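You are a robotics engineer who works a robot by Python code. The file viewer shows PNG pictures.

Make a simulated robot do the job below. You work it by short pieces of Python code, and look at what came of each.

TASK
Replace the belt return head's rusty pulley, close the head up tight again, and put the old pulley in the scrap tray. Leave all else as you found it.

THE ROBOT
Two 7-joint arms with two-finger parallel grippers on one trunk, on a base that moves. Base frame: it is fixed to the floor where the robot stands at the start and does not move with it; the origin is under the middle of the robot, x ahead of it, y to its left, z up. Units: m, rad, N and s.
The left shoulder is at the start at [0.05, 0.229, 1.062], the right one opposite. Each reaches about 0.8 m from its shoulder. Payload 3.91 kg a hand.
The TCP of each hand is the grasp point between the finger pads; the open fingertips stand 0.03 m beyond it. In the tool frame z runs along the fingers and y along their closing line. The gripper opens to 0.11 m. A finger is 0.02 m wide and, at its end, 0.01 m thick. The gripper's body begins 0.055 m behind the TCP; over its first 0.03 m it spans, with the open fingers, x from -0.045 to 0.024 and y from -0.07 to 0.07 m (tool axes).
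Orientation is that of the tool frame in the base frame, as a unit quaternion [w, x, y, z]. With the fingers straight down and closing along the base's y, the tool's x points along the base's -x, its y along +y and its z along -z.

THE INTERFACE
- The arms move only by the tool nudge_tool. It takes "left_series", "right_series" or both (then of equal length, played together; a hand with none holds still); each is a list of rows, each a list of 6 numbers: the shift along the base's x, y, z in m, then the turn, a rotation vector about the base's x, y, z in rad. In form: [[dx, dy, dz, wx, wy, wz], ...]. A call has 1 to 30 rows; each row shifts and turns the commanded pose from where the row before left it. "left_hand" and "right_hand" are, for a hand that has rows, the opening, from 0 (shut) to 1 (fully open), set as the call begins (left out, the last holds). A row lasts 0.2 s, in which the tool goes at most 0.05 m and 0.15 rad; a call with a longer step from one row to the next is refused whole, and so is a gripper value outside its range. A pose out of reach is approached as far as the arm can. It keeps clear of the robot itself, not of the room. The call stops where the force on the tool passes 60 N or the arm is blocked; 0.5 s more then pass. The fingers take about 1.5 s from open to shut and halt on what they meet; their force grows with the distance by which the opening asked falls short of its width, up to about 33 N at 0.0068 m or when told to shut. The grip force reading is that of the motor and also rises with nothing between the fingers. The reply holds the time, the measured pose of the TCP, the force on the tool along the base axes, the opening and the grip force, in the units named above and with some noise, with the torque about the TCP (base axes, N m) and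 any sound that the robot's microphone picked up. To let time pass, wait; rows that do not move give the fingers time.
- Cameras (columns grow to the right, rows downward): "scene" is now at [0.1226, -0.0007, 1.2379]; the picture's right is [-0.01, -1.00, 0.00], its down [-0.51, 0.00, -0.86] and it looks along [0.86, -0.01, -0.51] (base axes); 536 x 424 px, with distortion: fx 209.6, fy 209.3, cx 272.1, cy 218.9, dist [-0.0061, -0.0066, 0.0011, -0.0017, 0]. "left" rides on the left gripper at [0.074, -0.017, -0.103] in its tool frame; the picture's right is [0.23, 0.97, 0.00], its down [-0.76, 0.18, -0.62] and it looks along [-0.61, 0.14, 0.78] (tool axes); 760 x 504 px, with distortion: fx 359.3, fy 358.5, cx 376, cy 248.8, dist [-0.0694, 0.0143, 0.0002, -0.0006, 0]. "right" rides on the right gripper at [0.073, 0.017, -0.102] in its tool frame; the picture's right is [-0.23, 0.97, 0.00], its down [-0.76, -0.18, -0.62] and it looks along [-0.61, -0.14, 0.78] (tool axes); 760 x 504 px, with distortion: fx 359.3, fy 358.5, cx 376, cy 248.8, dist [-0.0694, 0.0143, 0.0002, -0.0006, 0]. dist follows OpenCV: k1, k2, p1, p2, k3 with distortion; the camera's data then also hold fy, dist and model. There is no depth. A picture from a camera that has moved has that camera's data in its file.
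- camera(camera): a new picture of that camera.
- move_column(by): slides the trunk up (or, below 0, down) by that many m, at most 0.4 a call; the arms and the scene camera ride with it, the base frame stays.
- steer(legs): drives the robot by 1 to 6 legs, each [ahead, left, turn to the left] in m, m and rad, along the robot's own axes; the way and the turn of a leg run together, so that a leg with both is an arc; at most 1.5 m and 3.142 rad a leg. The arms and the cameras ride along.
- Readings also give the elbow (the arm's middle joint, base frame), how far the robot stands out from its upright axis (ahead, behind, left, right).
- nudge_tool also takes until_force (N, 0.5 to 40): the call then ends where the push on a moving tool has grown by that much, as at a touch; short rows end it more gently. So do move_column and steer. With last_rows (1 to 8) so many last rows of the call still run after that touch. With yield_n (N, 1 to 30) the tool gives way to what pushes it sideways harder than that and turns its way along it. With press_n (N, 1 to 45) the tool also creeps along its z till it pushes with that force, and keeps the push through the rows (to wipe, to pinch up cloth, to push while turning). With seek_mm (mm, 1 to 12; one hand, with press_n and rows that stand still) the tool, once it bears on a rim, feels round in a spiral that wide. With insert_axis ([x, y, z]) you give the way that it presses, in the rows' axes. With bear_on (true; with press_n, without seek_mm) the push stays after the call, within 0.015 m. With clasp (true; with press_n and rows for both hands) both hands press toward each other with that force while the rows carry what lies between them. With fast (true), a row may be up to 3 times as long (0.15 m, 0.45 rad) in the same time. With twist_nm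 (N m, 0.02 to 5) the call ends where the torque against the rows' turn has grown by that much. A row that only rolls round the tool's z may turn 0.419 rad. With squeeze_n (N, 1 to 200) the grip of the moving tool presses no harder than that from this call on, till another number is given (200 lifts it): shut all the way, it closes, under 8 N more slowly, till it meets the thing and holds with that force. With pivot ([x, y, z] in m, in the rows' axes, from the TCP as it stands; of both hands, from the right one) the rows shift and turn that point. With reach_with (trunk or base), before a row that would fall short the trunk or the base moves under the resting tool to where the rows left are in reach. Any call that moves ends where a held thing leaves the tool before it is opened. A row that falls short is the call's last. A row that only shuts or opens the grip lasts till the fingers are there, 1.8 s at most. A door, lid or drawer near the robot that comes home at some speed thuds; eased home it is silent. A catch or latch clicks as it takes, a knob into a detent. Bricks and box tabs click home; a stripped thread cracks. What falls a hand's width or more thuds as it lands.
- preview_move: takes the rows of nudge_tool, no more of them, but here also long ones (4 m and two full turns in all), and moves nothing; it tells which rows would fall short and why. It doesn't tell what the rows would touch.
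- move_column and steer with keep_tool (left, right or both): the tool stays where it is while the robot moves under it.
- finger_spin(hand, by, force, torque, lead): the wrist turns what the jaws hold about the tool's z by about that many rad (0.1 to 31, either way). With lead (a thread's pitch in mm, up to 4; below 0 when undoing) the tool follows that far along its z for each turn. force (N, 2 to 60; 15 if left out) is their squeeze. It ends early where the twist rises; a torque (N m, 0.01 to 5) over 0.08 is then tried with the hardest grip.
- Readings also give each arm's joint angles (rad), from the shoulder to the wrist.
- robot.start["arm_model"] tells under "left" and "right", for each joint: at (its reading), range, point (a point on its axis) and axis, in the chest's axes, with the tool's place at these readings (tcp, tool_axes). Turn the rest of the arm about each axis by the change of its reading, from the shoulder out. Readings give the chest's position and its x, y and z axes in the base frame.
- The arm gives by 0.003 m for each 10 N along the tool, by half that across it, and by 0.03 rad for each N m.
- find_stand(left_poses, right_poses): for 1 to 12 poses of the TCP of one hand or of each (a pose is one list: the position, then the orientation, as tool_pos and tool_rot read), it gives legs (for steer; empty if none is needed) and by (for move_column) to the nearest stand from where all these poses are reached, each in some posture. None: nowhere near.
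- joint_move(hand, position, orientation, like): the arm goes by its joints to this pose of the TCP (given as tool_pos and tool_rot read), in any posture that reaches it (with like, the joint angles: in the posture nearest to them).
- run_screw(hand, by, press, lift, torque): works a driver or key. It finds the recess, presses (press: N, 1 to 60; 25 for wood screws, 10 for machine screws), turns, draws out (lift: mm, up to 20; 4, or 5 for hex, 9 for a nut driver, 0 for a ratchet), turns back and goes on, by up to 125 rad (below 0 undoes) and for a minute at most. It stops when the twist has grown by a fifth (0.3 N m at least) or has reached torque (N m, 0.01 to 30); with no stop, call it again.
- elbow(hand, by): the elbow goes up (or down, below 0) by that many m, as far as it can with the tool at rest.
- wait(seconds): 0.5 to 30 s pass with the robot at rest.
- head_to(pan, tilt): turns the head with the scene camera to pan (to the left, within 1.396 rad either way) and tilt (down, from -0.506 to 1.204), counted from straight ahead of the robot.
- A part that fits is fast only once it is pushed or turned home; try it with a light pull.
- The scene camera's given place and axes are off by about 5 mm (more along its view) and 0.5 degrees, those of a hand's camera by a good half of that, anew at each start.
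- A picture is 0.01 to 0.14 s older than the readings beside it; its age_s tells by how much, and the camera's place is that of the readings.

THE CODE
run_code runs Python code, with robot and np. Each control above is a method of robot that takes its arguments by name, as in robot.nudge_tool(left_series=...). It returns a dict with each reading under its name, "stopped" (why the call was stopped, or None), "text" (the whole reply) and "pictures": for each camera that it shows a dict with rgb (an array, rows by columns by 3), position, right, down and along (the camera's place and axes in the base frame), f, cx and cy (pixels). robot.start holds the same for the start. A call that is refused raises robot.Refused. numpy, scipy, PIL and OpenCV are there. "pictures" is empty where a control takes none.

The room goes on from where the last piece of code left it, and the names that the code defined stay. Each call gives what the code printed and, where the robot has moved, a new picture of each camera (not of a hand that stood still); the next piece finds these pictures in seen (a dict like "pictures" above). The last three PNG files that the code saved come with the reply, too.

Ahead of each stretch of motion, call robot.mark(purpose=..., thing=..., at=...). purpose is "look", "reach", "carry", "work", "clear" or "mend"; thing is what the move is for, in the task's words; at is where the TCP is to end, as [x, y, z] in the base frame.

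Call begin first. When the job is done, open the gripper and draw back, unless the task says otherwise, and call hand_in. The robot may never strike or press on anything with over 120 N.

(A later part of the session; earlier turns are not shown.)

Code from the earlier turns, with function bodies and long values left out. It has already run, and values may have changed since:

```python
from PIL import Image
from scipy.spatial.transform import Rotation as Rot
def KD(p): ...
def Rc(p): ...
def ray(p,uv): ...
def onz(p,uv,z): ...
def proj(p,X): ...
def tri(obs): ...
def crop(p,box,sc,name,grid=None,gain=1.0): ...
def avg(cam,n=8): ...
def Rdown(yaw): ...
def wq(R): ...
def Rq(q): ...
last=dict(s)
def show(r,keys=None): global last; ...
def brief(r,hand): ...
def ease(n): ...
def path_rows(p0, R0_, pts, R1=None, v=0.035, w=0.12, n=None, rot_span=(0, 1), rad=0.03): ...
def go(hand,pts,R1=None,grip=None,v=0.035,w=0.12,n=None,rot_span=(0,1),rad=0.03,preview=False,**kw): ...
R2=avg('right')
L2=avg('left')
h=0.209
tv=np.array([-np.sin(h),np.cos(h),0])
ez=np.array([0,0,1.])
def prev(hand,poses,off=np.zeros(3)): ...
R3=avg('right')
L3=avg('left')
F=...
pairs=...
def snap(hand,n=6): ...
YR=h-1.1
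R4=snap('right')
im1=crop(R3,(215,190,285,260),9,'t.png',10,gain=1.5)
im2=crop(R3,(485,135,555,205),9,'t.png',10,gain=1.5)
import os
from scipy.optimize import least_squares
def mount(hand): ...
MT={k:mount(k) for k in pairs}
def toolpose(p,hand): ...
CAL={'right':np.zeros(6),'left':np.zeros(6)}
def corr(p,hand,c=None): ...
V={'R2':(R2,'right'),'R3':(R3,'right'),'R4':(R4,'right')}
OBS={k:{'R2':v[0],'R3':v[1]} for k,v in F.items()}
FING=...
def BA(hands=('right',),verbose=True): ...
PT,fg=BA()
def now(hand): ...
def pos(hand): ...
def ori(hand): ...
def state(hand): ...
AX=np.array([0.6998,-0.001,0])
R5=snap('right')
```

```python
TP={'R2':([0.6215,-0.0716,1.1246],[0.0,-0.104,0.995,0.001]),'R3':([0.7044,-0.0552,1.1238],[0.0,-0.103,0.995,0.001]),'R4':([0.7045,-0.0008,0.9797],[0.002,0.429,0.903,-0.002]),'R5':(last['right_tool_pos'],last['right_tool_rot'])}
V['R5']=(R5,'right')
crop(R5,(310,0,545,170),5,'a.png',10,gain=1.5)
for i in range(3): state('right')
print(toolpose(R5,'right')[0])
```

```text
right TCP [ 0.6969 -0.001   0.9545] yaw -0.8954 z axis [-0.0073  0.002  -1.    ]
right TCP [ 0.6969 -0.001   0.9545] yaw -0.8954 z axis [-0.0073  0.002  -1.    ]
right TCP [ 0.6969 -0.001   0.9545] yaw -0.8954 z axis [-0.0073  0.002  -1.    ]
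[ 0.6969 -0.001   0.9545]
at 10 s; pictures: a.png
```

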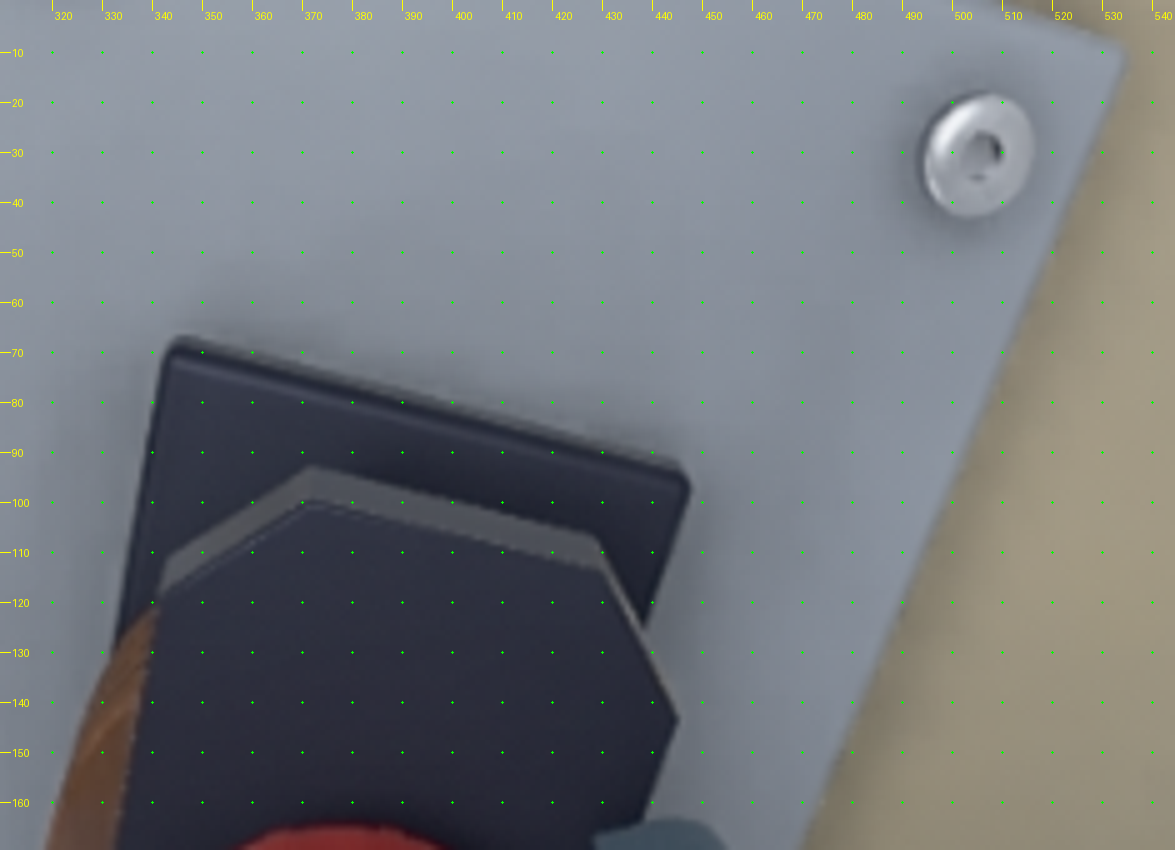

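```python
for k,uv in {'nut':(377.4,217.2),'pin':(349,303.2),'sBR':(401.8,295),'p4':(445.5,143.3),'p5':(430.3,113.8),'p6':(371.8,99.2),'sBL':(505.9,30.7),'p7':(341.3,118.5)}.items(): OBS.setdefault(k,{})['R5']=uv
OBS['p7']['R4']=(333.7,92.7);OBS['p7']['R3']=(473.5,49.5)
OBS['BL']={'R5':(535.5,10),'R3':(525.3,109)}
OBS['p6b']={'R5':(371.7,92.7),'R4':(361,70.3)};OBS['p5b']={'R5':(428.7,106.7),'R4':(412,83.5)}
FING+=[('R5',0.0488,(1,-1),(313.3,191.2)),('R5',0.0488,(1,1),(428.3,166.5)),('R5',0.0488,(-1,-1),(327.5,227))]
PLANES=[['p1','p2','p3','p4','p5','p6','p7'],['FR','BR','BL'],['sFR','sBR','sFL','sBL'],['p5b','p6b']]
VERT=[('p5','p5b'),('p6','p6b')]
def camof(p,hand,tp,R,c=None):
    c=CAL[hand] if c is None else c
    t,Rm=MT[hand];q=dict(p);q['position']=tp+R.apply(t+c[:3])
    q['right'],q['down'],q['along']=(R*Rot.from_rotvec(c[3:])*Rm).as_matrix().T;return q
def BA(verbose=True):
    global POSE,CAM
    names=[k for k in OBS if len(OBS[k])>1];vs=list(V)
    X0=[PT[k] if k in PT else (PT[k[:-1]] if k[:-1] in PT else tri([(corr(*V[v]),uv) for v,uv in OBS[k].items()])[0]) for k in names]
    base={v:(np.array(TP[v][0]),Rq(TP[v][1])) for v in vs};cp={v:toolpose(*V[v]) for v in vs};nv_=len(vs)
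    def un(x):
        d=x[15:15+6*nv_].reshape(-1,6)
        return {'right':x[:6],'left':x[6:12]},x[12:15],d,dict(zip(names,x[15+6*nv_:].reshape(-1,3))),{v:(base[v][0]+d[i,:3],Rot.from_rotvec(d[i,3:])*base[v][1]) for i,v in enumerate(vs)}
    def res(x,pr=False):
        c,f,d,X,Po=un(x);C={v:camof(p,hd,*Po[v],c[hd]) for v,(p,hd) in V.items()};r=[]
        for k,Xk in X.items():
            e=[proj(C[v],Xk)[0]-uv for v,uv in OBS[k].items()]
            if pr: print(k,Xk,np.round(np.ravel(e),1))
            r+=list(np.ravel(e)/0.35)
        for v,w,(sx,sy),uv in FING:
            tp,R=Po[v];e=proj(C[v],tp+R.apply([sx*f[0],sy*(w/2+f[2]),f[1]]))[0]-uv
            if pr: print(v,np.round(e,1),end=' ')
            r+=list(e/0.4)
        for i,v in enumerate(vs):
            r+=list(d[i,:3]/0.0005)+list(d[i,3:]/0.002)+list((Po[v][0]-cp[v][0])/0.0009)+list((Po[v][1]*cp[v][1].inv()).as_rotvec()/0.003)
            if pr: print('\n',v,Po[v][0],Po[v][1].apply([0,0,1]),'d',d[i],end='')
        for g in PLANES:
            z=np.array([X[k][2] for k in g if k in X]);r+=list((z-z.mean())/0.0003)
        for a,b in VERT: r+=list((X[a]-X[b])[:2]/0.0001)
        for hd in c: r+=list(c[hd][:3]/0.003)+list(c[hd][3:]/0.005)
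        r+=[(f[0]-0.01)/0.002,(f[1]-0.03)/0.001,f[2]/0.0005]
        return np.array(r)
    o=least_squares(res,np.r_[CAL['right'],CAL['left'],0.01,0.03,0,np.zeros(6*nv_),np.ravel(X0)],x_scale=0.001,loss='soft_l1',f_scale=2,max_nfev=25)
    res(o.x,verbose);c,f,d,X,POSE=un(o.x)
    print('\ncal',c,'finger',f)
    CAL.update(c);CAM={v:camof(p,hd,*POSE[v]) for v,(p,hd) in V.items()};return X,f
PT,fg=BA()
tp,R=POSE['R5'];print('nut in tool',R.inv().apply(PT['nut']-tp),'world',PT['nut']-tp)
def pos(hand): return np.array(last[hand+'_tool_pos'])
def ori(hand): return Rq(last[hand+'_tool_rot'])
```

```text
nut [ 0.6997 -0.0005  0.9384] [-0.1  0.4 -0.   0.1 -0.2 -0.1 -0.  -0.1]
pin [ 0.7146 -0.0689  0.9222] [-0.   0.4 -0.1  0.4 -0.1 -0.6 -0.3  0.1]
FR [ 0.6709 -0.1236  0.8692] [ 0.2  0.  -0.2 -0. ]
BR [ 0.7774 -0.1011  0.8692] [-0.1 -0.   0.4  0.3 -0.3  0.1]
sFR [ 0.6797 -0.1103  0.874 ] [ 0.  -0.1 -0.   0.1]
sBR [ 0.7634 -0.0922  0.8739] [ 0.  -0.2 -0.  -0.2  0.2  0.2  0.1  0. ]
sFL [0.6428 0.062  0.8739] [-0.2  0.3  0.1 -0.2]
p1 [ 0.7072 -0.0904  0.9187] [-0.   0.1 -0.  -0.4  0.2  0.1]
p2 [ 0.7303 -0.0854  0.9188] [-0.2 -0.   0.1  0.   0.  -0.1]
p3 [ 0.7377 -0.0737  0.9188] [-0.1 -0.2 -0.   0.   0.1 -0. ]
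p4 [0.7147 0.033  0.9188] [ 0.1 -0.  -0.4  0.2  0.  -0.3 -0.1  0.1]
p5 [0.703  0.0408 0.9186] [ 0.2 -0.2  0.1 -0.2  0.6  0.3  0.3 -0.2]
p6 [0.6798 0.0358 0.9188] [ 0.2 -0.3 -0.1 -0.4 -0.1  0.  -0.  -0. ]
sBL [0.7264 0.0796 0.874 ] [-0.2  0.2 -0.1 -0.2  0.   0.1]
new [0.6869 0.1827 0.8833] [-0.1 -0.   0.   0. ]
p7 [0.6721 0.0236 0.9184] [ 0.1  0.1  0.   0.3  1.4 -0.4]
BL [0.7348 0.0931 0.8694] [-0.1 -0.3 -0.5  0.4]
p6b [0.6797 0.0358 0.9095] [0.3 0.1 0.2 0.1]
p5b [0.7031 0.0409 0.9095] [-0.3  0.1 -0.4  0. ]
R3 [-0.5 -0.1] R3 [0.1 0.5] R3 [0.1 0.1] R3 [ 0.  -0.2] R4 [ 0.3 -0. ] R4 [-0.1  0. ] R5 [ 0.2 -0.3] R5 [-0.   0.3] R5 [-0.1 -0.2] 
 R2 [ 0.6218 -0.0715  1.1244] [-0.0004  0.0021 -1.    ] d [ 0.0003  0.0001 -0.0002  0.0001  0.0002 -0.0004]
 R3 [ 0.7037 -0.0551  1.124 ] [-0.0007  0.0017 -1.    ] d [-0.0007  0.0001  0.0002 -0.0003  0.0005 -0.0002]
 R4 [ 0.7047 -0.0011  0.9793] [ 0.0023 -0.005  -1.    ] d [ 0.0002 -0.0003 -0.0004  0.0003 -0.0004  0.0003]
 R5 [ 0.6987 -0.0007  0.9546] [-0.0075  0.0026 -1.    ] d [-0.0004 -0.0002  0.0003 -0.0009  0.0002  0.0005]
cal {'right': array([ 0.0046,  0.0021, -0.0051,  0.0027,  0.0051, -0.    ]), 'left': array([ 0., -0., -0., -0.,  0.,  0.])} finger [0.0098 0.0305 0.0006]
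nut in tool [-0.0006  0.001   0.0161] world [ 0.001   0.0002 -0.0161]
at 10 s; pictures: none, as the robot has not moved
```

```python
r=robot.nudge_tool(right_series=[[0.0008,0.0001,-0.0012,0,-0.003,0]],right_hand=0.40);brief(r,'right')
robot.mark(purpose='work',thing='red thumb nut (unscrew)',at=[0.6997,-0.0005,0.965])
r=robot.finger_spin(hand='right',by=-9.4,force=20,torque=1.0,lead=-1.25);brief(r,'right');print(r['text'])
R6=snap('right')
crop(R6,(270,0,545,320),4,'a.png',10,gain=1.5)
```

```text
t 11.1 stop None pos [0.701, 0.0006, 0.9543] rot [-0.002, 0.432, 0.902, 0.001] F [-0.7, -0.4, 0.2] T [0.02, 0.03, 0.02] w 0.0436 gf 0.1 q [1.988, 0.466, -1.721, 2.044, -1.215, 1.44, -0.515]
    right joints allow a turn about the tool's z of : [4.189, -2.443]
t 35.5 stop None pos [0.7004, -0.001, 0.9565] rot [-0.006, 0.441, 0.898, 0.001] F [0.6, 0.3, 0.7] T [0.01, 0.02, 0.0] w 0.0524 gf 0.1 q [1.679, 0.464, -1.396, 2.04, -1.372, 1.717, -0.421]
    left_mean force : [-0.23, 0.08, 0.05]
    right_mean force : [-0.2, 0.4, -1.72]
    fingers rolled : -9.407
    strokes : 5
time: 35.5
left_tool_pos: [0.6249, 0.3436, 1.0801]
left_tool_rot: [0.001, -0.103, 0.995, 0.0]
left_ft_force: [-0.3, -0.8, 0.6]
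left_mean force: [-0.23, 0.08, 0.05]
left_ft_torque: [-0.01, 0.04, 0.04]
left_grip_width: 0.1099
left_grip_force: 0.1
left_joint angles: [2.197, 1.171, -1.576, 1.997, -1.086, 1.974, -2.215]
left_elbow: [0.4072, 0.5104, 1.1418]
right_tool_pos: [0.7004, -0.001, 0.9565]
right_tool_rot: [-0.006, 0.441, 0.898, 0.001]
right_ft_force: [0.6, 0.3, 0.7]
right_mean force: [-0.2, 0.4, -1.72]
right_ft_torque: [0.01, 0.02, 0.0]
right_grip_width: 0.0524
right_grip_force: 0.1
right_joint angles: [1.679, 0.464, -1.396, 2.04, -1.372, 1.717, -0.421]
right_elbow: [0.7537, -0.2922, 1.0993]
trunk travel left (down, up): [-0.282, 0.221]
robot x, y, heading: [0.3545, -0.0201, 0.205]
stands out: [0.405, 0.295, 0.569, 0.41]
chest position: [0.3525, -0.0196, 1.0619]
chest axes: [[0.9788, 0.2051, 0.0], [-0.2051, 0.9788, 0.0], [0.0, 0.0, 1.0]]
head pan, tilt: [-0.051, 0.899]
fingers rolled: -9.407
strokes: 5
at 36 s; pictures: scene, right, a.png
```

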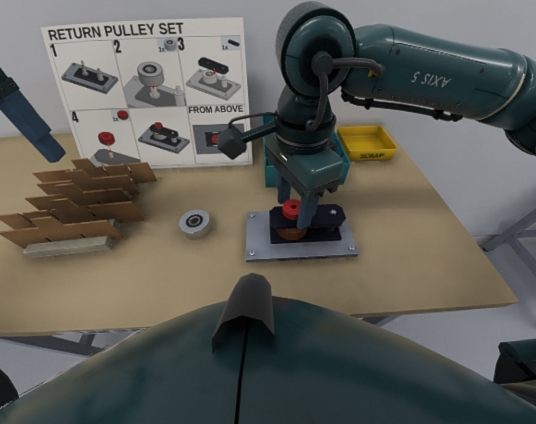

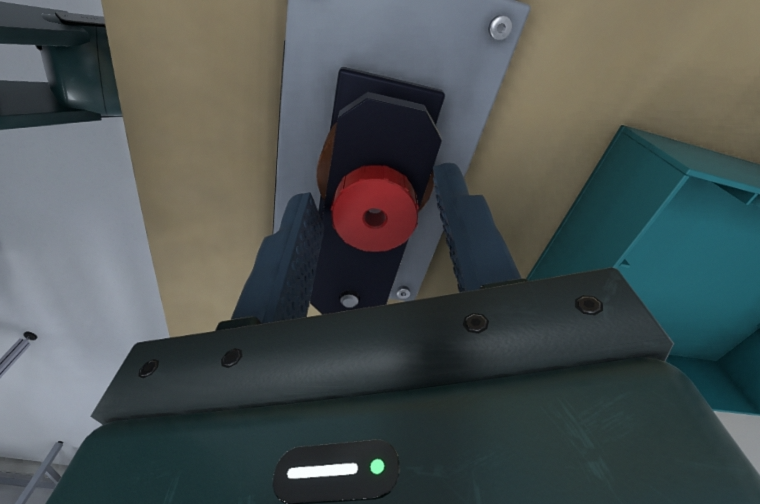

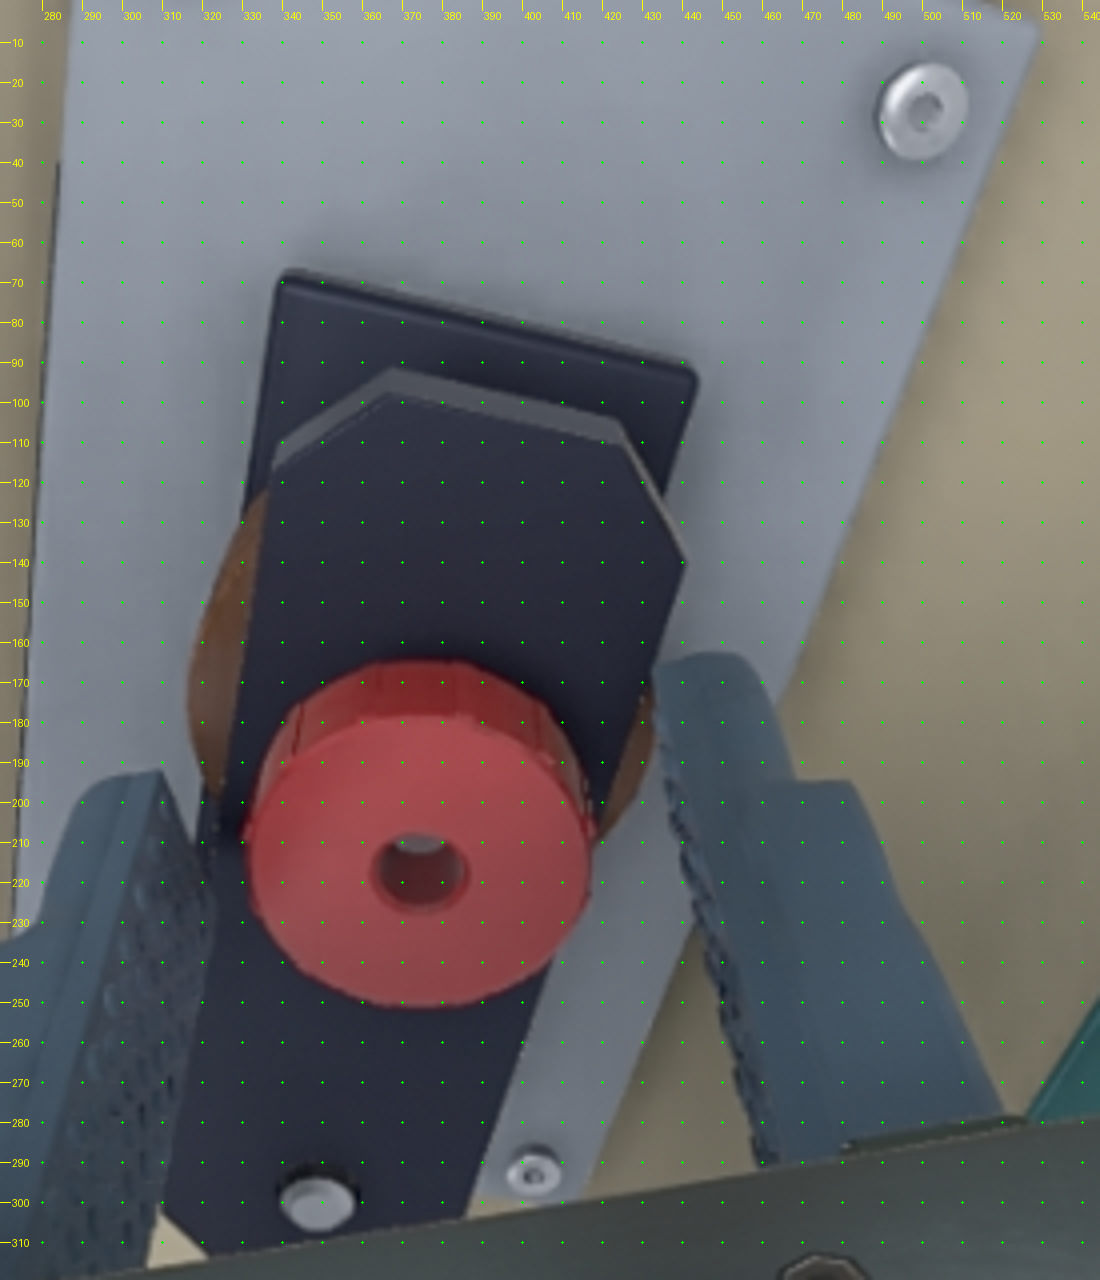

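```python
r=robot.finger_spin(hand='right',by=-31,force=15,torque=1.0,lead=-1.25);brief(r,'right')
R7=snap('right')
crop(R7,(270,0,545,320),4,'a.png',10,gain=1.5)
```

```text
t 78.1 stop it has come off its thread and is still held pos [0.7006, 0.0002, 0.965] rot [-0.001, -0.63, 0.776, 0.002] F [-0.1, -0.2, -0.5] T [0.01, 0.0, -0.02] w 0.0342 gf 12.6 q [1.639, 0.447, -1.319, 2.033, -1.386, 1.789, -2.684]
    fingers rolled : -17.977
    strokes : 7
at 78 s; pictures: scene, right, a.png
```

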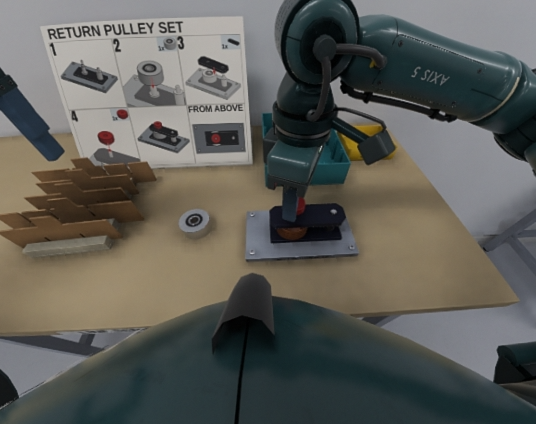

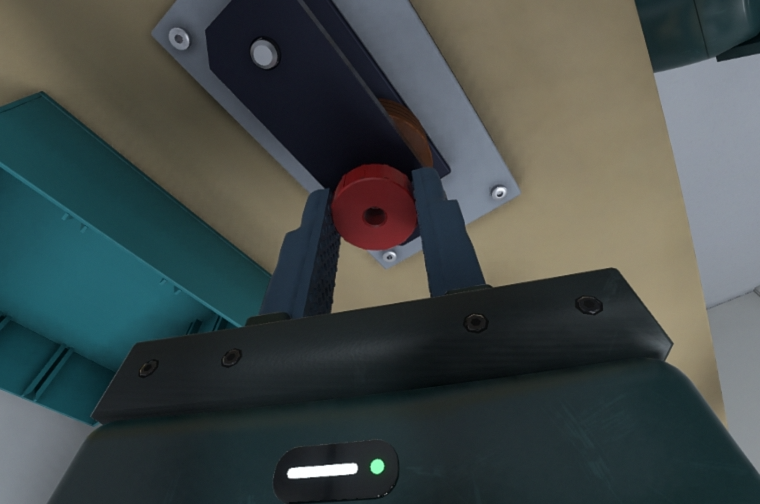

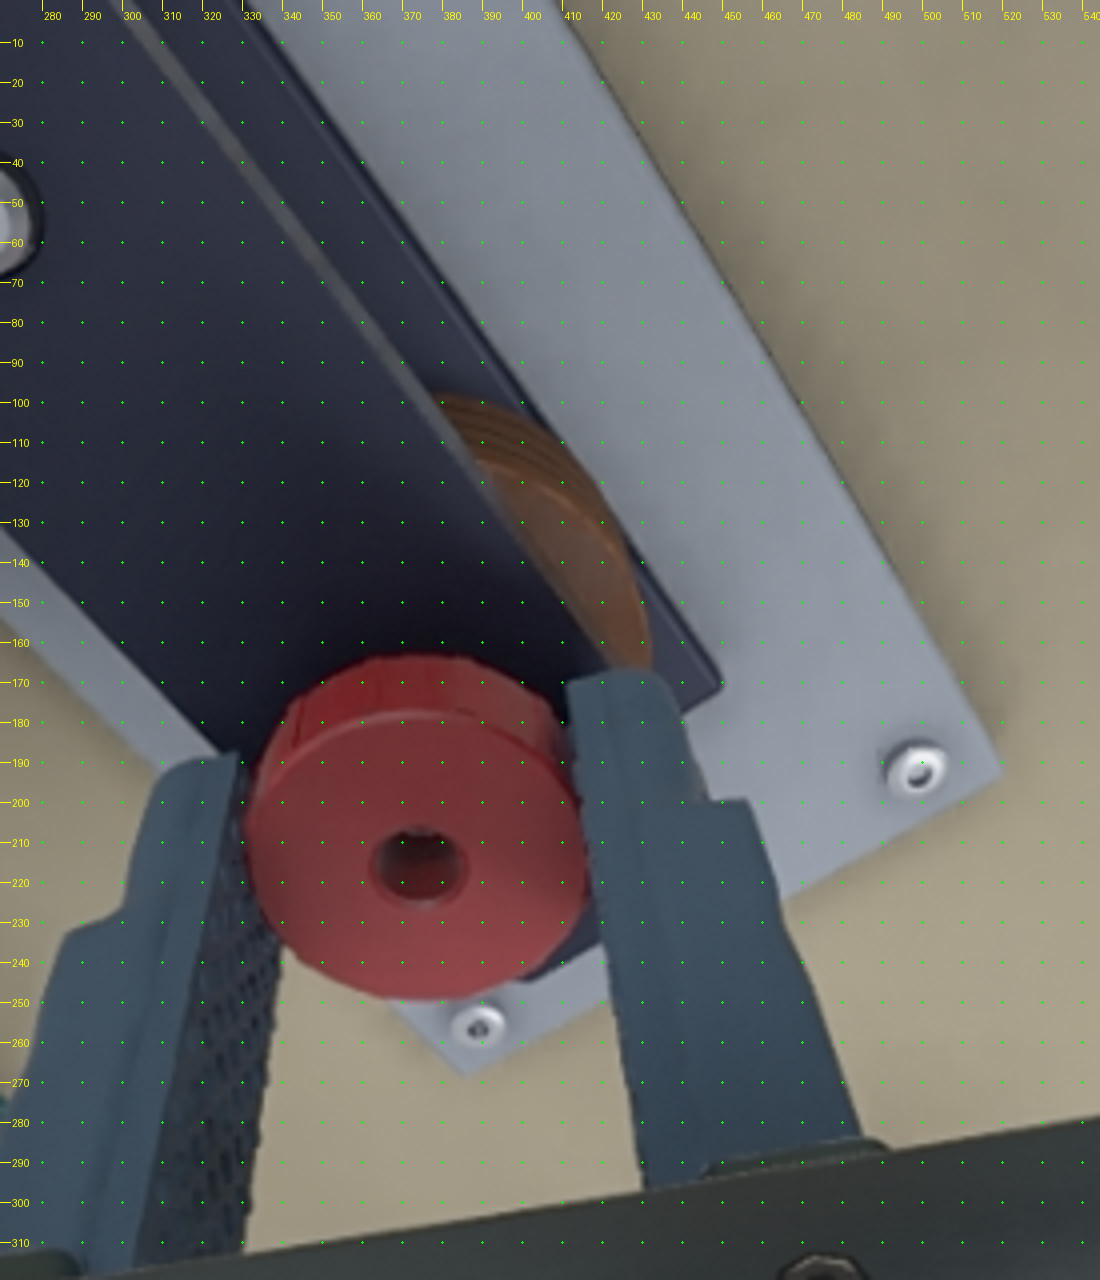

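```python
TP['R6']=([0.7004,-0.001,0.9565],[-0.006,0.441,0.898,0.001]);TP['R7']=(last['right_tool_pos'],last['right_tool_rot'])
AX=np.array([0.6999,-0.0004,0])
PARK=AX-0.255*tv; YP=h+0.6
robot.mark(purpose='carry',thing='red thumb nut',at=list(PARK+0.896*ez))
r=go('right',[np.array([0.7004,0,1.005]),PARK+1.0*ez,PARK+0.906*ez],Rdown(YP),rot_span=(0.12,0.85),rad=0.02,v=0.032)
r=robot.nudge_tool(right_series=[[0,0,-0.002,0,0,0]]*8,until_force=3);brief(r,'right')
R8=snap('right')
```

```text
t 81.6 stop None pos [0.7515, -0.2499, 0.9051] rot [-0.001, -0.396, 0.918, -0.001] F [-0.2, 0.0, 0.3] T [0.0, 0.03, 0.01] w 0.0339 gf 31.4 q [1.461, 1.342, -1.332, 2.232, -1.511, 1.693, -2.859]
    right joints allow a turn about the tool's z of : [5.76, 0.0]
t 83.6 stop stopped in row 8 (right hand): the force on the tool changed by as much as was asked; the commanded pose now lies on the row's line, as far along as the tool got pos [0.7531, -0.2497, 0.8928] rot [0.0, -0.392, 0.92, -0.002] F [-0.3, -0.8, 0.0] T [0.04, -0.01, 0.02] w 0.0339 gf 32.0 q [1.475, 1.342, -1.389, 2.232, -1.538, 1.655, -2.852]
    right joints allow a turn about the tool's z of : [5.76, 0.0]
    stopped in row 8 (right hand) : the force on the tool changed by as much as was asked; the commanded pose now lies on the row's line, as far along as the tool got
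at 84 s; pictures: scene, right
```

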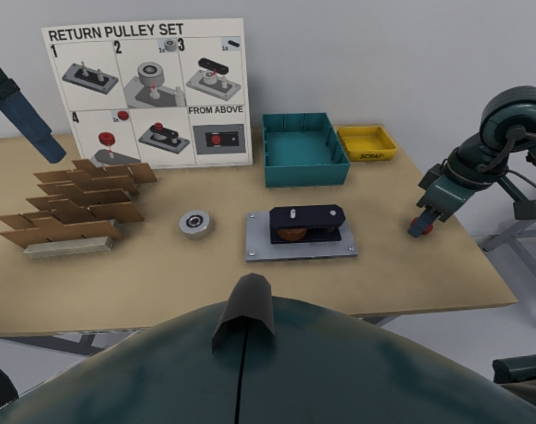

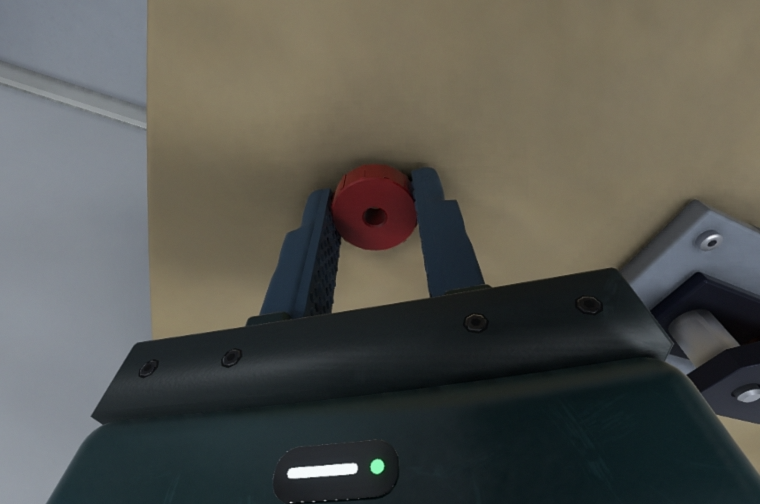

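```python
NUTPOSE=(pos('right'),ori('right'))
hp=0.213;pn=np.array([np.cos(hp),np.sin(hp),0]);pt=np.array([-np.sin(hp),np.cos(hp),0])
PG=AX-0.033*pt; YL=hp+np.pi/2
lr=path_rows(pos('left'),ori('left'),[PG+0.02*pt+1.03*ez,PG+0.975*ez],Rdown(YL),n=18,rot_span=(0,0.9),rad=0.05)
rr=[[0,0,0,0,0,0]]*0+path_rows(pos('right'),ori('right'),[pos('right')+0.075*ez],n=5);rr+=[[0]*6]*(18-len(rr))
pv=robot.preview_move(left_series=lr,right_series=rr)['text'];print(pv,np.abs(lr).max(0))
if 'every row' in pv:
    robot.mark(purpose='clear',thing='red thumb nut',at=list(pos('right')+0.075*ez))
    r=robot.nudge_tool(right_series=[[0]*6],right_hand=0.62);brief(r,'right')
    R9=snap('right');TP['R9']=(last['right_tool_pos'],last['right_tool_rot'])
    robot.mark(purpose='reach',thing='top plate of the belt return head',at=list(PG+0.932*ez))
    r=robot.nudge_tool(left_series=lr,right_series=rr,left_hand=0.62);brief(r,'left');brief(r,'right')
    L4=snap('left');TP['L4']=(last['left_tool_pos'],last['left_tool_rot'])
    R10=snap('right');TP['R10']=(last['right_tool_pos'],last['right_tool_rot'])
    crop(L4,(220,0,540,320),4,'a.png',10,gain=1.5)
```

```text
every row is in reach [0.0061 0.0282 0.0159 0.0001 0.0001 0.1214]
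t 84.3 stop None pos [0.753, -0.2497, 0.8928] rot [0.0, -0.392, 0.92, -0.002] F [-1.0, 0.4, -0.9] T [-0.02, 0.0, 0.03] w 0.0678 gf 0.0 q [1.473, 1.342, -1.389, 2.232, -1.538, 1.655, -2.852]
    left_mean force : [0.11, -0.06, 0.22]
    right_mean force : [-0.17, 0.05, 0.11]
    right joints allow a turn about the tool's z of : [5.76, 0.0]
t 88.4 stop None pos [0.7067, -0.0303, 0.9743] rot [0.002, 0.777, -0.629, 0.0] F [-0.7, 0.0, 0.2] T [-0.03, 0.0, -0.02] w 0.068 gf 0.1 q [2.196, -0.017, -1.855, 1.662, -0.944, 1.276, -0.075]
    left joints allow a turn about the tool's z of : [3.142, -2.793]
    right joints allow a turn about the tool's z of : [5.76, -0.175]
t 88.4 stop None pos [0.7531, -0.2495, 0.9698] rot [0.0, -0.392, 0.92, -0.002] F [-0.1, -0.8, -0.1] T [0.01, 0.01, 0.01] w 0.0678 gf 0.1 q [1.609, 1.297, -1.26, 2.176, -1.361, 1.85, -2.831]
    left joints allow a turn about the tool's z of : [3.142, -2.793]
    right joints allow a turn about the tool's z of : [5.76, -0.175]
at 88 s; pictures: scene, right, left, a.png
```

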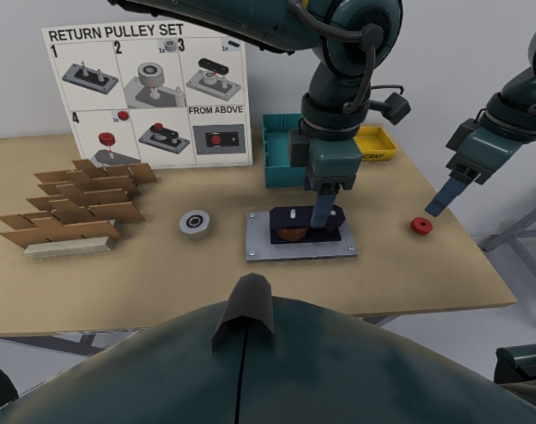

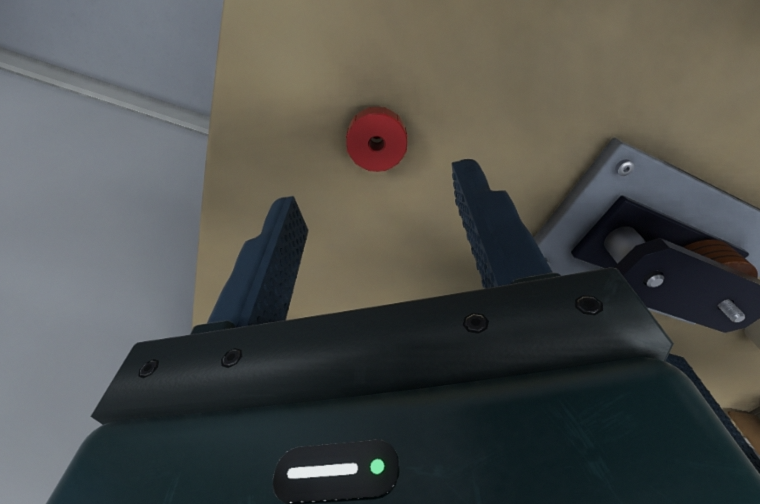

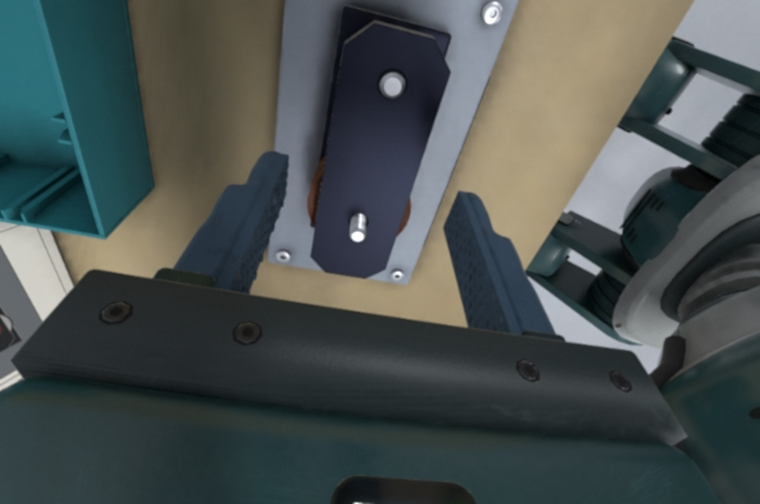

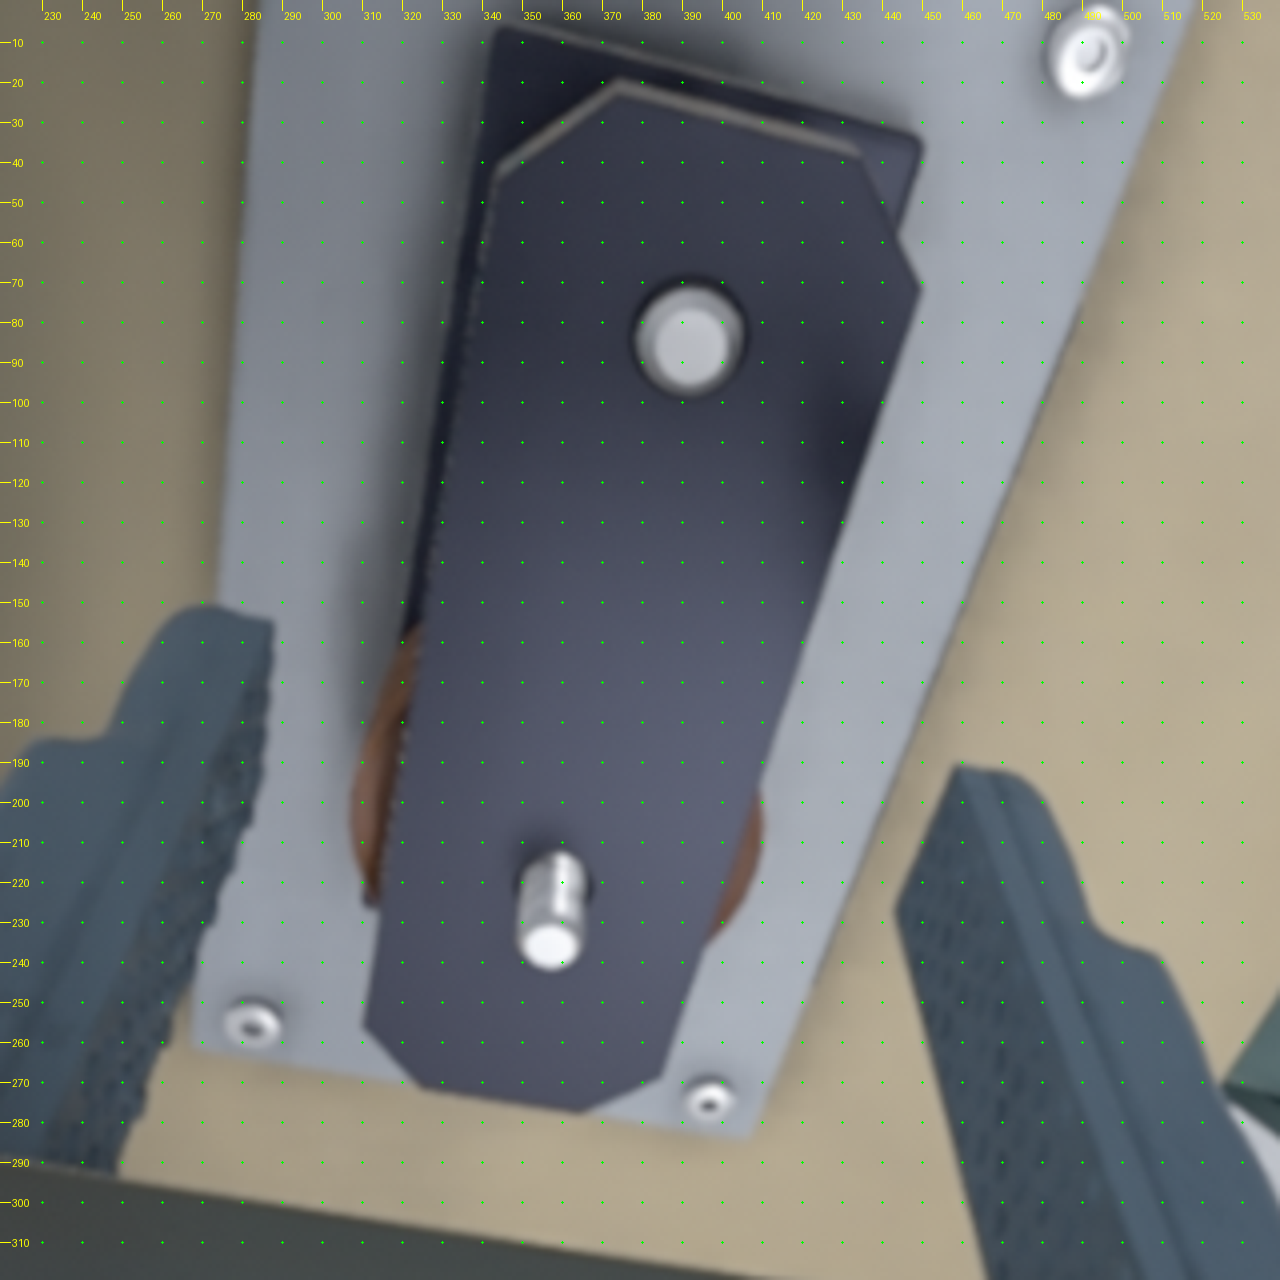

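```python
def multi(items,name):
    ims=[np.array(crop(p,b,sc,'/tmp/t.png',g,gain=gn)) for p,b,sc,g,gn in items]
    H=max(i.shape[0] for i in ims)
    Image.fromarray(np.hstack([np.pad(i,((0,H-i.shape[0]),(0,4),(0,0))) for i in ims])).save(name)
multi([(L3,(195,130,265,200),9,10,1.5),(L3,(470,185,540,255),9,10,1.5)],'a.png')
multi([(R7,(140,0,290,100),5,10,1.5),(L3,(120,40,190,110),8,10,1.2)],'b.png')
multi([(R10,(570,120,760,345),5,10,1.5),(R10,(335,95,420,180),6,10,1.5)],'c.png')
```

```text
at 88 s; pictures: b.png, t.png, c.png
```

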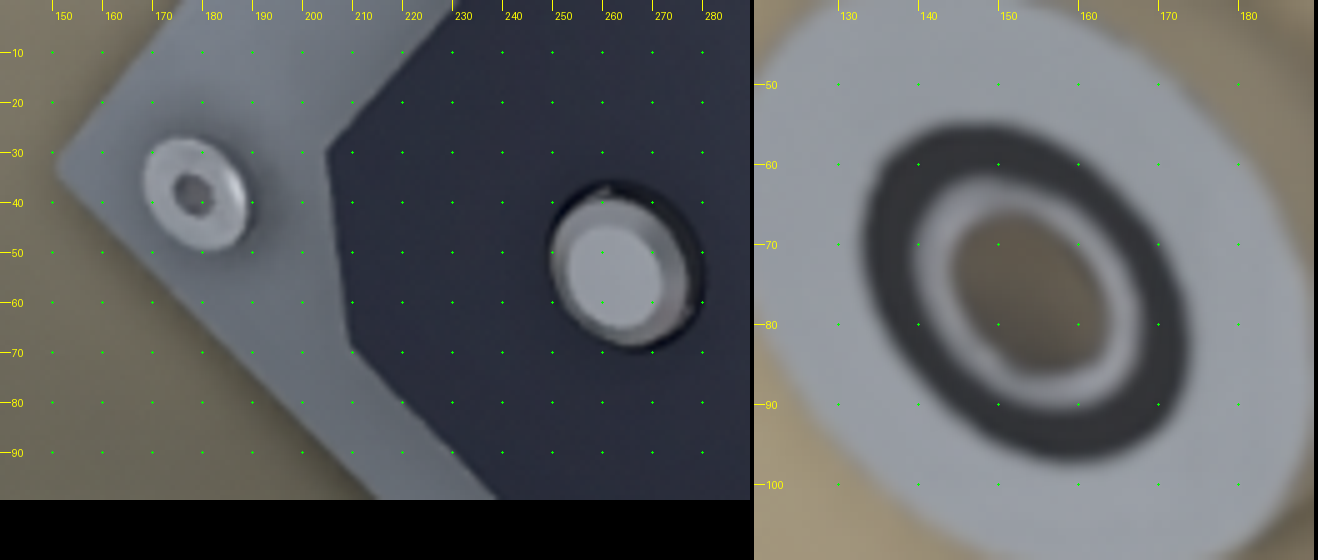

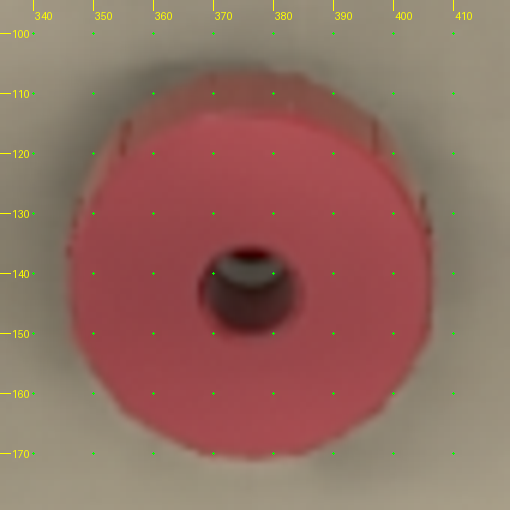

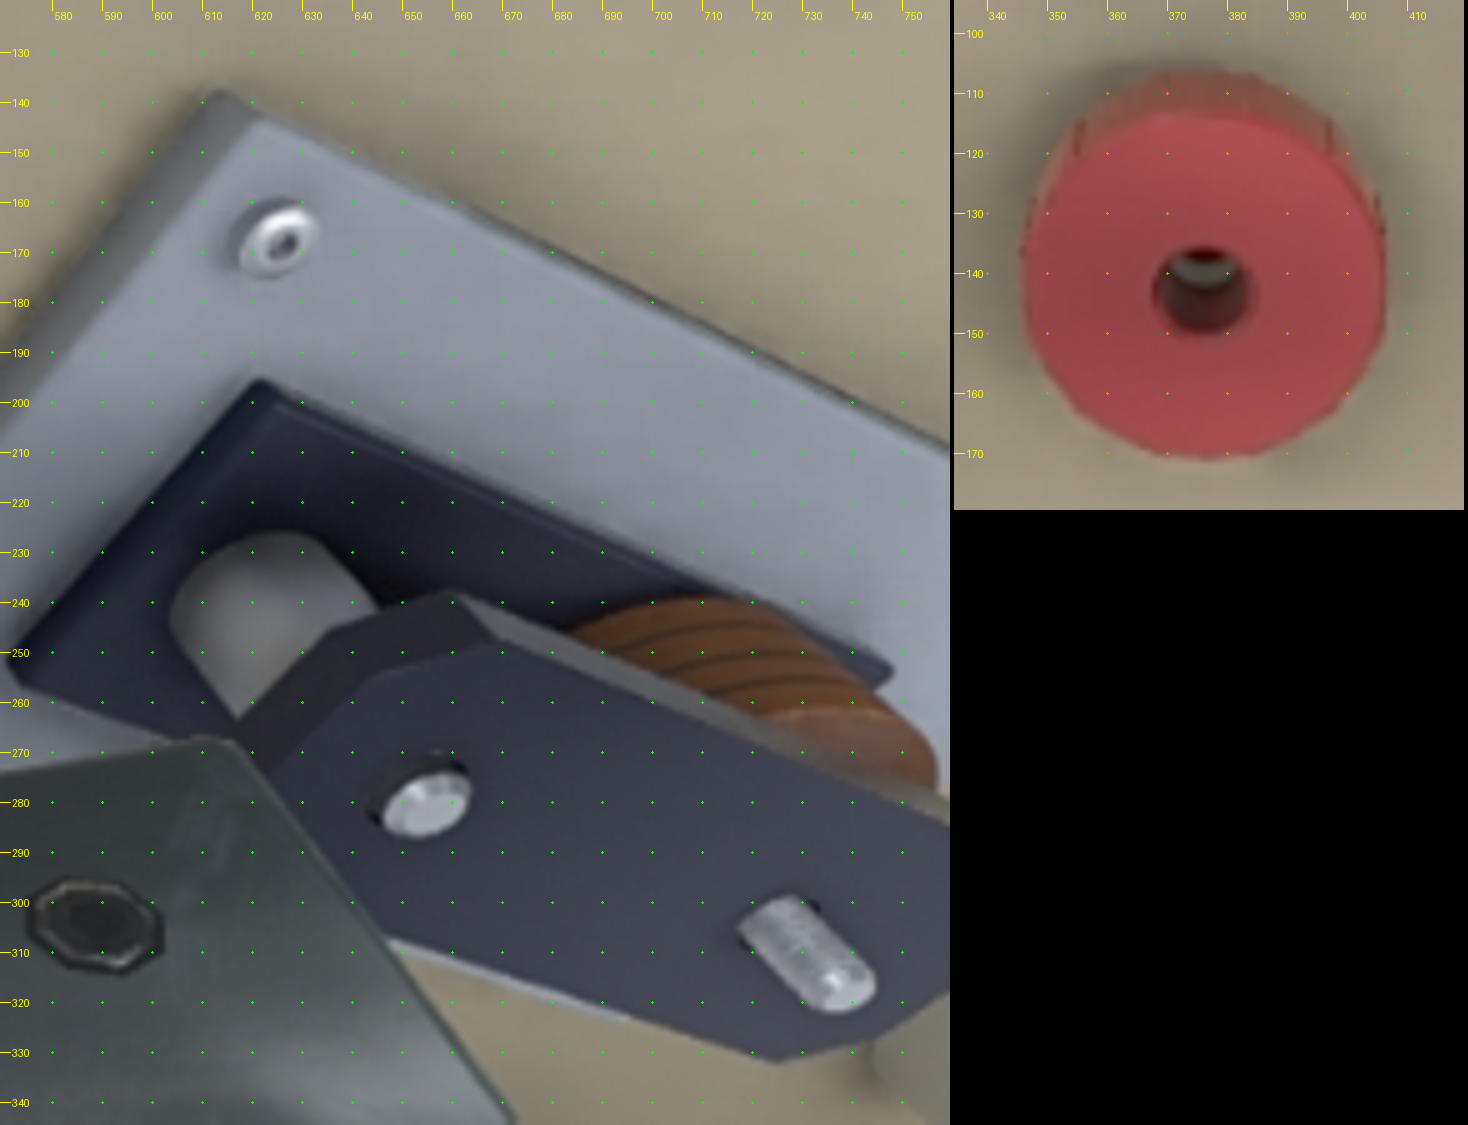

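```python
def crop(p,box,sc,name=None,grid=None,gain=1.0):
    from PIL import ImageDraw
    a=p['rgb'] if isinstance(p,dict) else p
    if gain!=1: a=(255*(np.clip(a,0,255)/255.)**(1/gain))
    im=Image.fromarray(np.clip(a,0,255).astype(np.uint8)).crop(box)
    im=im.resize((int(im.width*sc),int(im.height*sc)),Image.BICUBIC)
    if grid:
        d=ImageDraw.Draw(im)
        for x in range((box[0]//grid+1)*grid,box[2],grid):
            X=(x-box[0]+.5)*sc; d.line([(X,0),(X,10)],fill=(255,255,0)); d.text((X+2,10),str(x),fill=(255,255,0))
            for y in range((box[1]//grid+1)*grid,box[3],grid):
                Y=(y-box[1]+.5)*sc; d.ellipse([X-1,Y-1,X+1,Y+1],fill=(0,255,0))
        for y in range((box[1]//grid+1)*grid,box[3],grid):
            Y=(y-box[1]+.5)*sc; d.line([(0,Y),(10,Y)],fill=(255,255,0)); d.text((12,Y-5),str(y),fill=(255,255,0))
    if name: im.save(name)
    return im
def multi(items,name):
    ims=[np.array(crop(p,b,sc,None,g,gain=gn)) for p,b,sc,g,gn in items]
    H=max(i.shape[0] for i in ims)
    Image.fromarray(np.hstack([np.pad(i,((0,H-i.shape[0]),(0,4),(0,0))) for i in ims])).save(name)
def add(v,p,hand,d):
    V[v]=(p,hand)
    for k,uv in d.items(): OBS.setdefault(k,{})[v]=uv
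TP['L2']=([0.5423,0.3278,1.0797],[0.001,-0.104,0.995,0.0]);TP['L3']=([0.6246,0.3435,1.0801],[0.001,-0.103,0.995,0.0])
add('R7',R7,'right',{'sBR':(178.5,38.7),'BR':(150,33),'pin':(262.4,55),'p2':(204.5,29.7),'p3':(209.5,68.7),'sFL':(499,192.5),'FL':(520.5,193),'sBL':(389.2,256.7),'BL':(385.5,268.7)})
add('R10',R10,'right',{'FR':(620.7,143.3),'sFR':(626,168.3),'pin':(655,281.7),'stud':(738.3,317.3),'p4':(724.7,332.3),'p1':(644,254.3)})
add('L4',L4,'left',{'sFR':(492.3,13),'pin':(392.3,86),'stud':(357,236),'sBL':(282.5,256.3),'sFL':(396.7,275.5),'BL':(266.7,261.5),'FL':(407.5,284.3),'p4':(310,256),'p5':(324.7,271.5),'p6':(365,278),'p7':(385,269),'p2':(374,23.3),'p1':(435,39.3),'p3':(343.5,45)})
add('L2',L2,'left',{'FL':(38,51.5),'sFL':(22.8,65),'BL':(74,171.5),'sBL':(54.8,160.5)})
add('L3',L3,'left',{'new':(153.7,76.2)})
OBS['FL']['R2']=(523.8,85);PLANES[1].append('FL')
FING+=[('L4',0.068,(1,-1),(288,154.7)),('L4',0.068,(1,1),(458.3,190.3)),('L4',0.068,(-1,1),(443,226.5))]
PT,fg=BA()
tp,R=POSE['L4']
for k in ('stud','pin'): print(k,R.inv().apply(PT[k]-tp))
```

```text
nut [ 0.6998 -0.0002  0.9388] [-0.1  0.4 -0.   0.2 -0.2 -0.  -0.  -0.1]
pin [ 0.7147 -0.0685  0.9229] [ 0.2  0.6  0.1  0.5  0.  -0.6 -0.1  0.1 -0.1 -0.4  0.5 -0.2 -0.2 -0. ]
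FR [ 0.6709 -0.1233  0.8699] [ 0.4  0.2 -0.1  0.  -0.  -0.2]
BR [ 0.7774 -0.101   0.8698] [-0.2 -0.1  0.4  0.2 -0.5  0.  -0.1  0.1]
sFR [ 0.6794 -0.1099  0.875 ] [ 0.2 -0.2  0.1 -0.2 -0.1  0.1  0.  -0.1]
sBR [ 0.7635 -0.0919  0.8748] [ 0.2 -0.1  0.1 -0.2  0.2  0.2  0.   0.   0.  -0.1]
sFL [0.6426 0.0621 0.8747] [-0.4  0.2 -0.2 -0.6 -0.1  0.5  0.1  0.1  0.1 -0. ]
p1 [ 0.707  -0.0904  0.9191] [-0.1 -0.  -0.2 -0.6 -0.1  0.  -0.1  0.2 -0.2 -0. ]
p2 [ 0.7305 -0.0853  0.9192] [-0.2  0.1  0.1  0.1  0.1 -0.1  0.2  0.1  0.1 -0.2]
p3 [ 0.738  -0.0736  0.9192] [-0.1 -0.1 -0.1  0.2  0.3 -0.1  0.1  0.1  0.2 -0.1]
p4 [0.715  0.0334 0.9192] [ 0.1  0.  -0.4  0.3  0.  -0.3 -0.2  0.  -0.3  0.   0.1  0.2]
p5 [0.7033 0.0413 0.9188] [ 0.1 -0.1  0.1 -0.1  0.7  0.3  0.3 -0.1  0.1  0.1]
p6 [0.6799 0.0363 0.9189] [ 0.2 -0.3 -0.1 -0.4 -0.2  0.1 -0.1  0.  -0.3  0.3]
sBL [0.7266 0.0802 0.8748] [-0.1  0.3 -0.1 -0.2 -0.2  0.2 -0.1 -0.1  0.1  0.3  0.2  0.2]
new [0.687  0.1834 0.884 ] [-0.1  0.1  0.  -0.1  0.  -0. ]
p7 [0.6722 0.0243 0.919 ] [ 0.1  0.1  0.1  0.2  1.7 -0.3  0.2 -0.2]
BL [0.7354 0.0938 0.8699] [ 0.3 -0.2 -0.4  0.7  0.   0.1  0.9 -0.2 -0.1 -0.3]
p6b [0.6798 0.0363 0.9096] [0.2 0.1 0.1 0.1]
p5b [0.7034 0.0414 0.9097] [-0.4  0.1 -0.3  0. ]
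FL [0.6289 0.0713 0.8699] [ 0.2 -0.2 -1.1  0.1 -0.2  0.1 -0.1 -0.4]
stud [0.6997 0.001  0.9308] [ 0.1 -0.  -0.1 -0.1]
R3 [-0.4  0.1] R3 [0.2 0.3] R3 [-0.1  0.2] R3 [-0.1 -0.6] R4 [0.1 0.2] R4 [0.1 0. ] R5 [-0.1 -0.1] R5 [0.3 0.2] R5 [-0.5 -0.3] L4 [ 0.4 -0.2] L4 [-0.  -0.2] L4 [-0.5  0.8] 
 R2 [ 0.6217 -0.0715  1.1243] [-0.0005  0.002  -1.    ] d [ 0.0002  0.0001 -0.0003 -0.      0.0003  0.0004]
 R3 [ 0.7038 -0.0551  1.124 ] [-0.0007  0.0018 -1.    ] d [-0.0006  0.0001  0.0002 -0.0001  0.0005  0.0001]
 R4 [ 0.7049 -0.0009  0.9792] [ 0.0022 -0.0046 -1.    ] d [ 0.0004 -0.0001 -0.0005  0.0007 -0.0003 -0.0002]
 R5 [ 0.6989 -0.0005  0.9544] [-0.0068  0.0033 -1.    ] d [-0.0002  0.      0.0001 -0.0002 -0.0005  0.    ]
 R7 [0.7003 0.0004 0.9649] [-0.0028  0.0036 -1.    ] d [-0.0003  0.0002 -0.0001  0.0017 -0.0013 -0.001 ]
 R10 [ 0.7526 -0.2493  0.9699] [ 0.002  -0.0042 -1.    ] d [-0.0005  0.0002  0.0001 -0.0005 -0.0004  0.0006]
 L4 [ 0.7068 -0.0309  0.9743] [-0.0027 -0.0033 -1.    ] d [ 0.0001 -0.0006  0.     -0.0002  0.0002  0.0016]
 L2 [0.5422 0.3277 1.0797] [ 0.0013 -0.0002 -1.    ] d [-0.0001 -0.0001  0.     -0.0005  0.0007  0.0002]
 L3 [0.6247 0.3436 1.0801] [ 0.0016  0.0003 -1.    ] d [ 0.0001  0.0001  0.      0.0001  0.0004 -0.0001]
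cal {'right': array([ 0.0052,  0.0021, -0.0061,  0.0021,  0.0035,  0.0007]), 'left': array([ 0.0005,  0.0011,  0.002 , -0.0047, -0.0039,  0.0007])} finger [0.0097 0.0303 0.0009]
stud [-0.0328  0.0001  0.0434]
pin [ 0.0383 -0.      0.0515]
at 88 s; pictures: none, as the robot has not moved
```

```python
r=robot.nudge_tool(left_series=[[0.00005,0,-d,0.0005,-0.0005,0] for d in (0.008,0.013,0.013,0.0075)],left_hand=0.53);brief(r,'left')
L5=snap('left');TP['L5']=(last['left_tool_pos'],last['left_tool_rot'])
r=robot.nudge_tool(left_series=[[0]*6]*2,left_hand=0.0);brief(r,'left')
L6=snap('left');TP['L6']=(last['left_tool_pos'],last['left_tool_rot'])
multi([(L5,(270,0,540,330),3,10,1.5),(L6,(270,0,540,330),3,10,1.5)],'a.png')
```

```text
t 89.6 stop None pos [0.706, -0.0315, 0.9337] rot [0.002, 0.777, -0.629, 0.0] F [0.3, -0.4, -0.8] T [-0.01, 0.03, -0.01] w 0.0579 gf 0.1 q [2.138, -0.04, -1.911, 1.693, -1.009, 1.196, -0.042]
    left joints allow a turn about the tool's z of : [3.142, -2.793]
t 90.5 stop None pos [0.7058, -0.0317, 0.9338] rot [0.002, 0.777, -0.629, 0.0] F [-0.4, 0.6, 0.5] T [-0.02, 0.0, -0.04] w 0.0439 gf 32.5 q [2.136, -0.04, -1.911, 1.693, -1.007, 1.196, -0.042]
    left_mean force : [-0.2, -0.15, 0.11]
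    right_mean force : [-0.33, 0.0, -0.15]
    left joints allow a turn about the tool's z of : [3.142, -2.793]
at 91 s; pictures: scene, left, a.png
```

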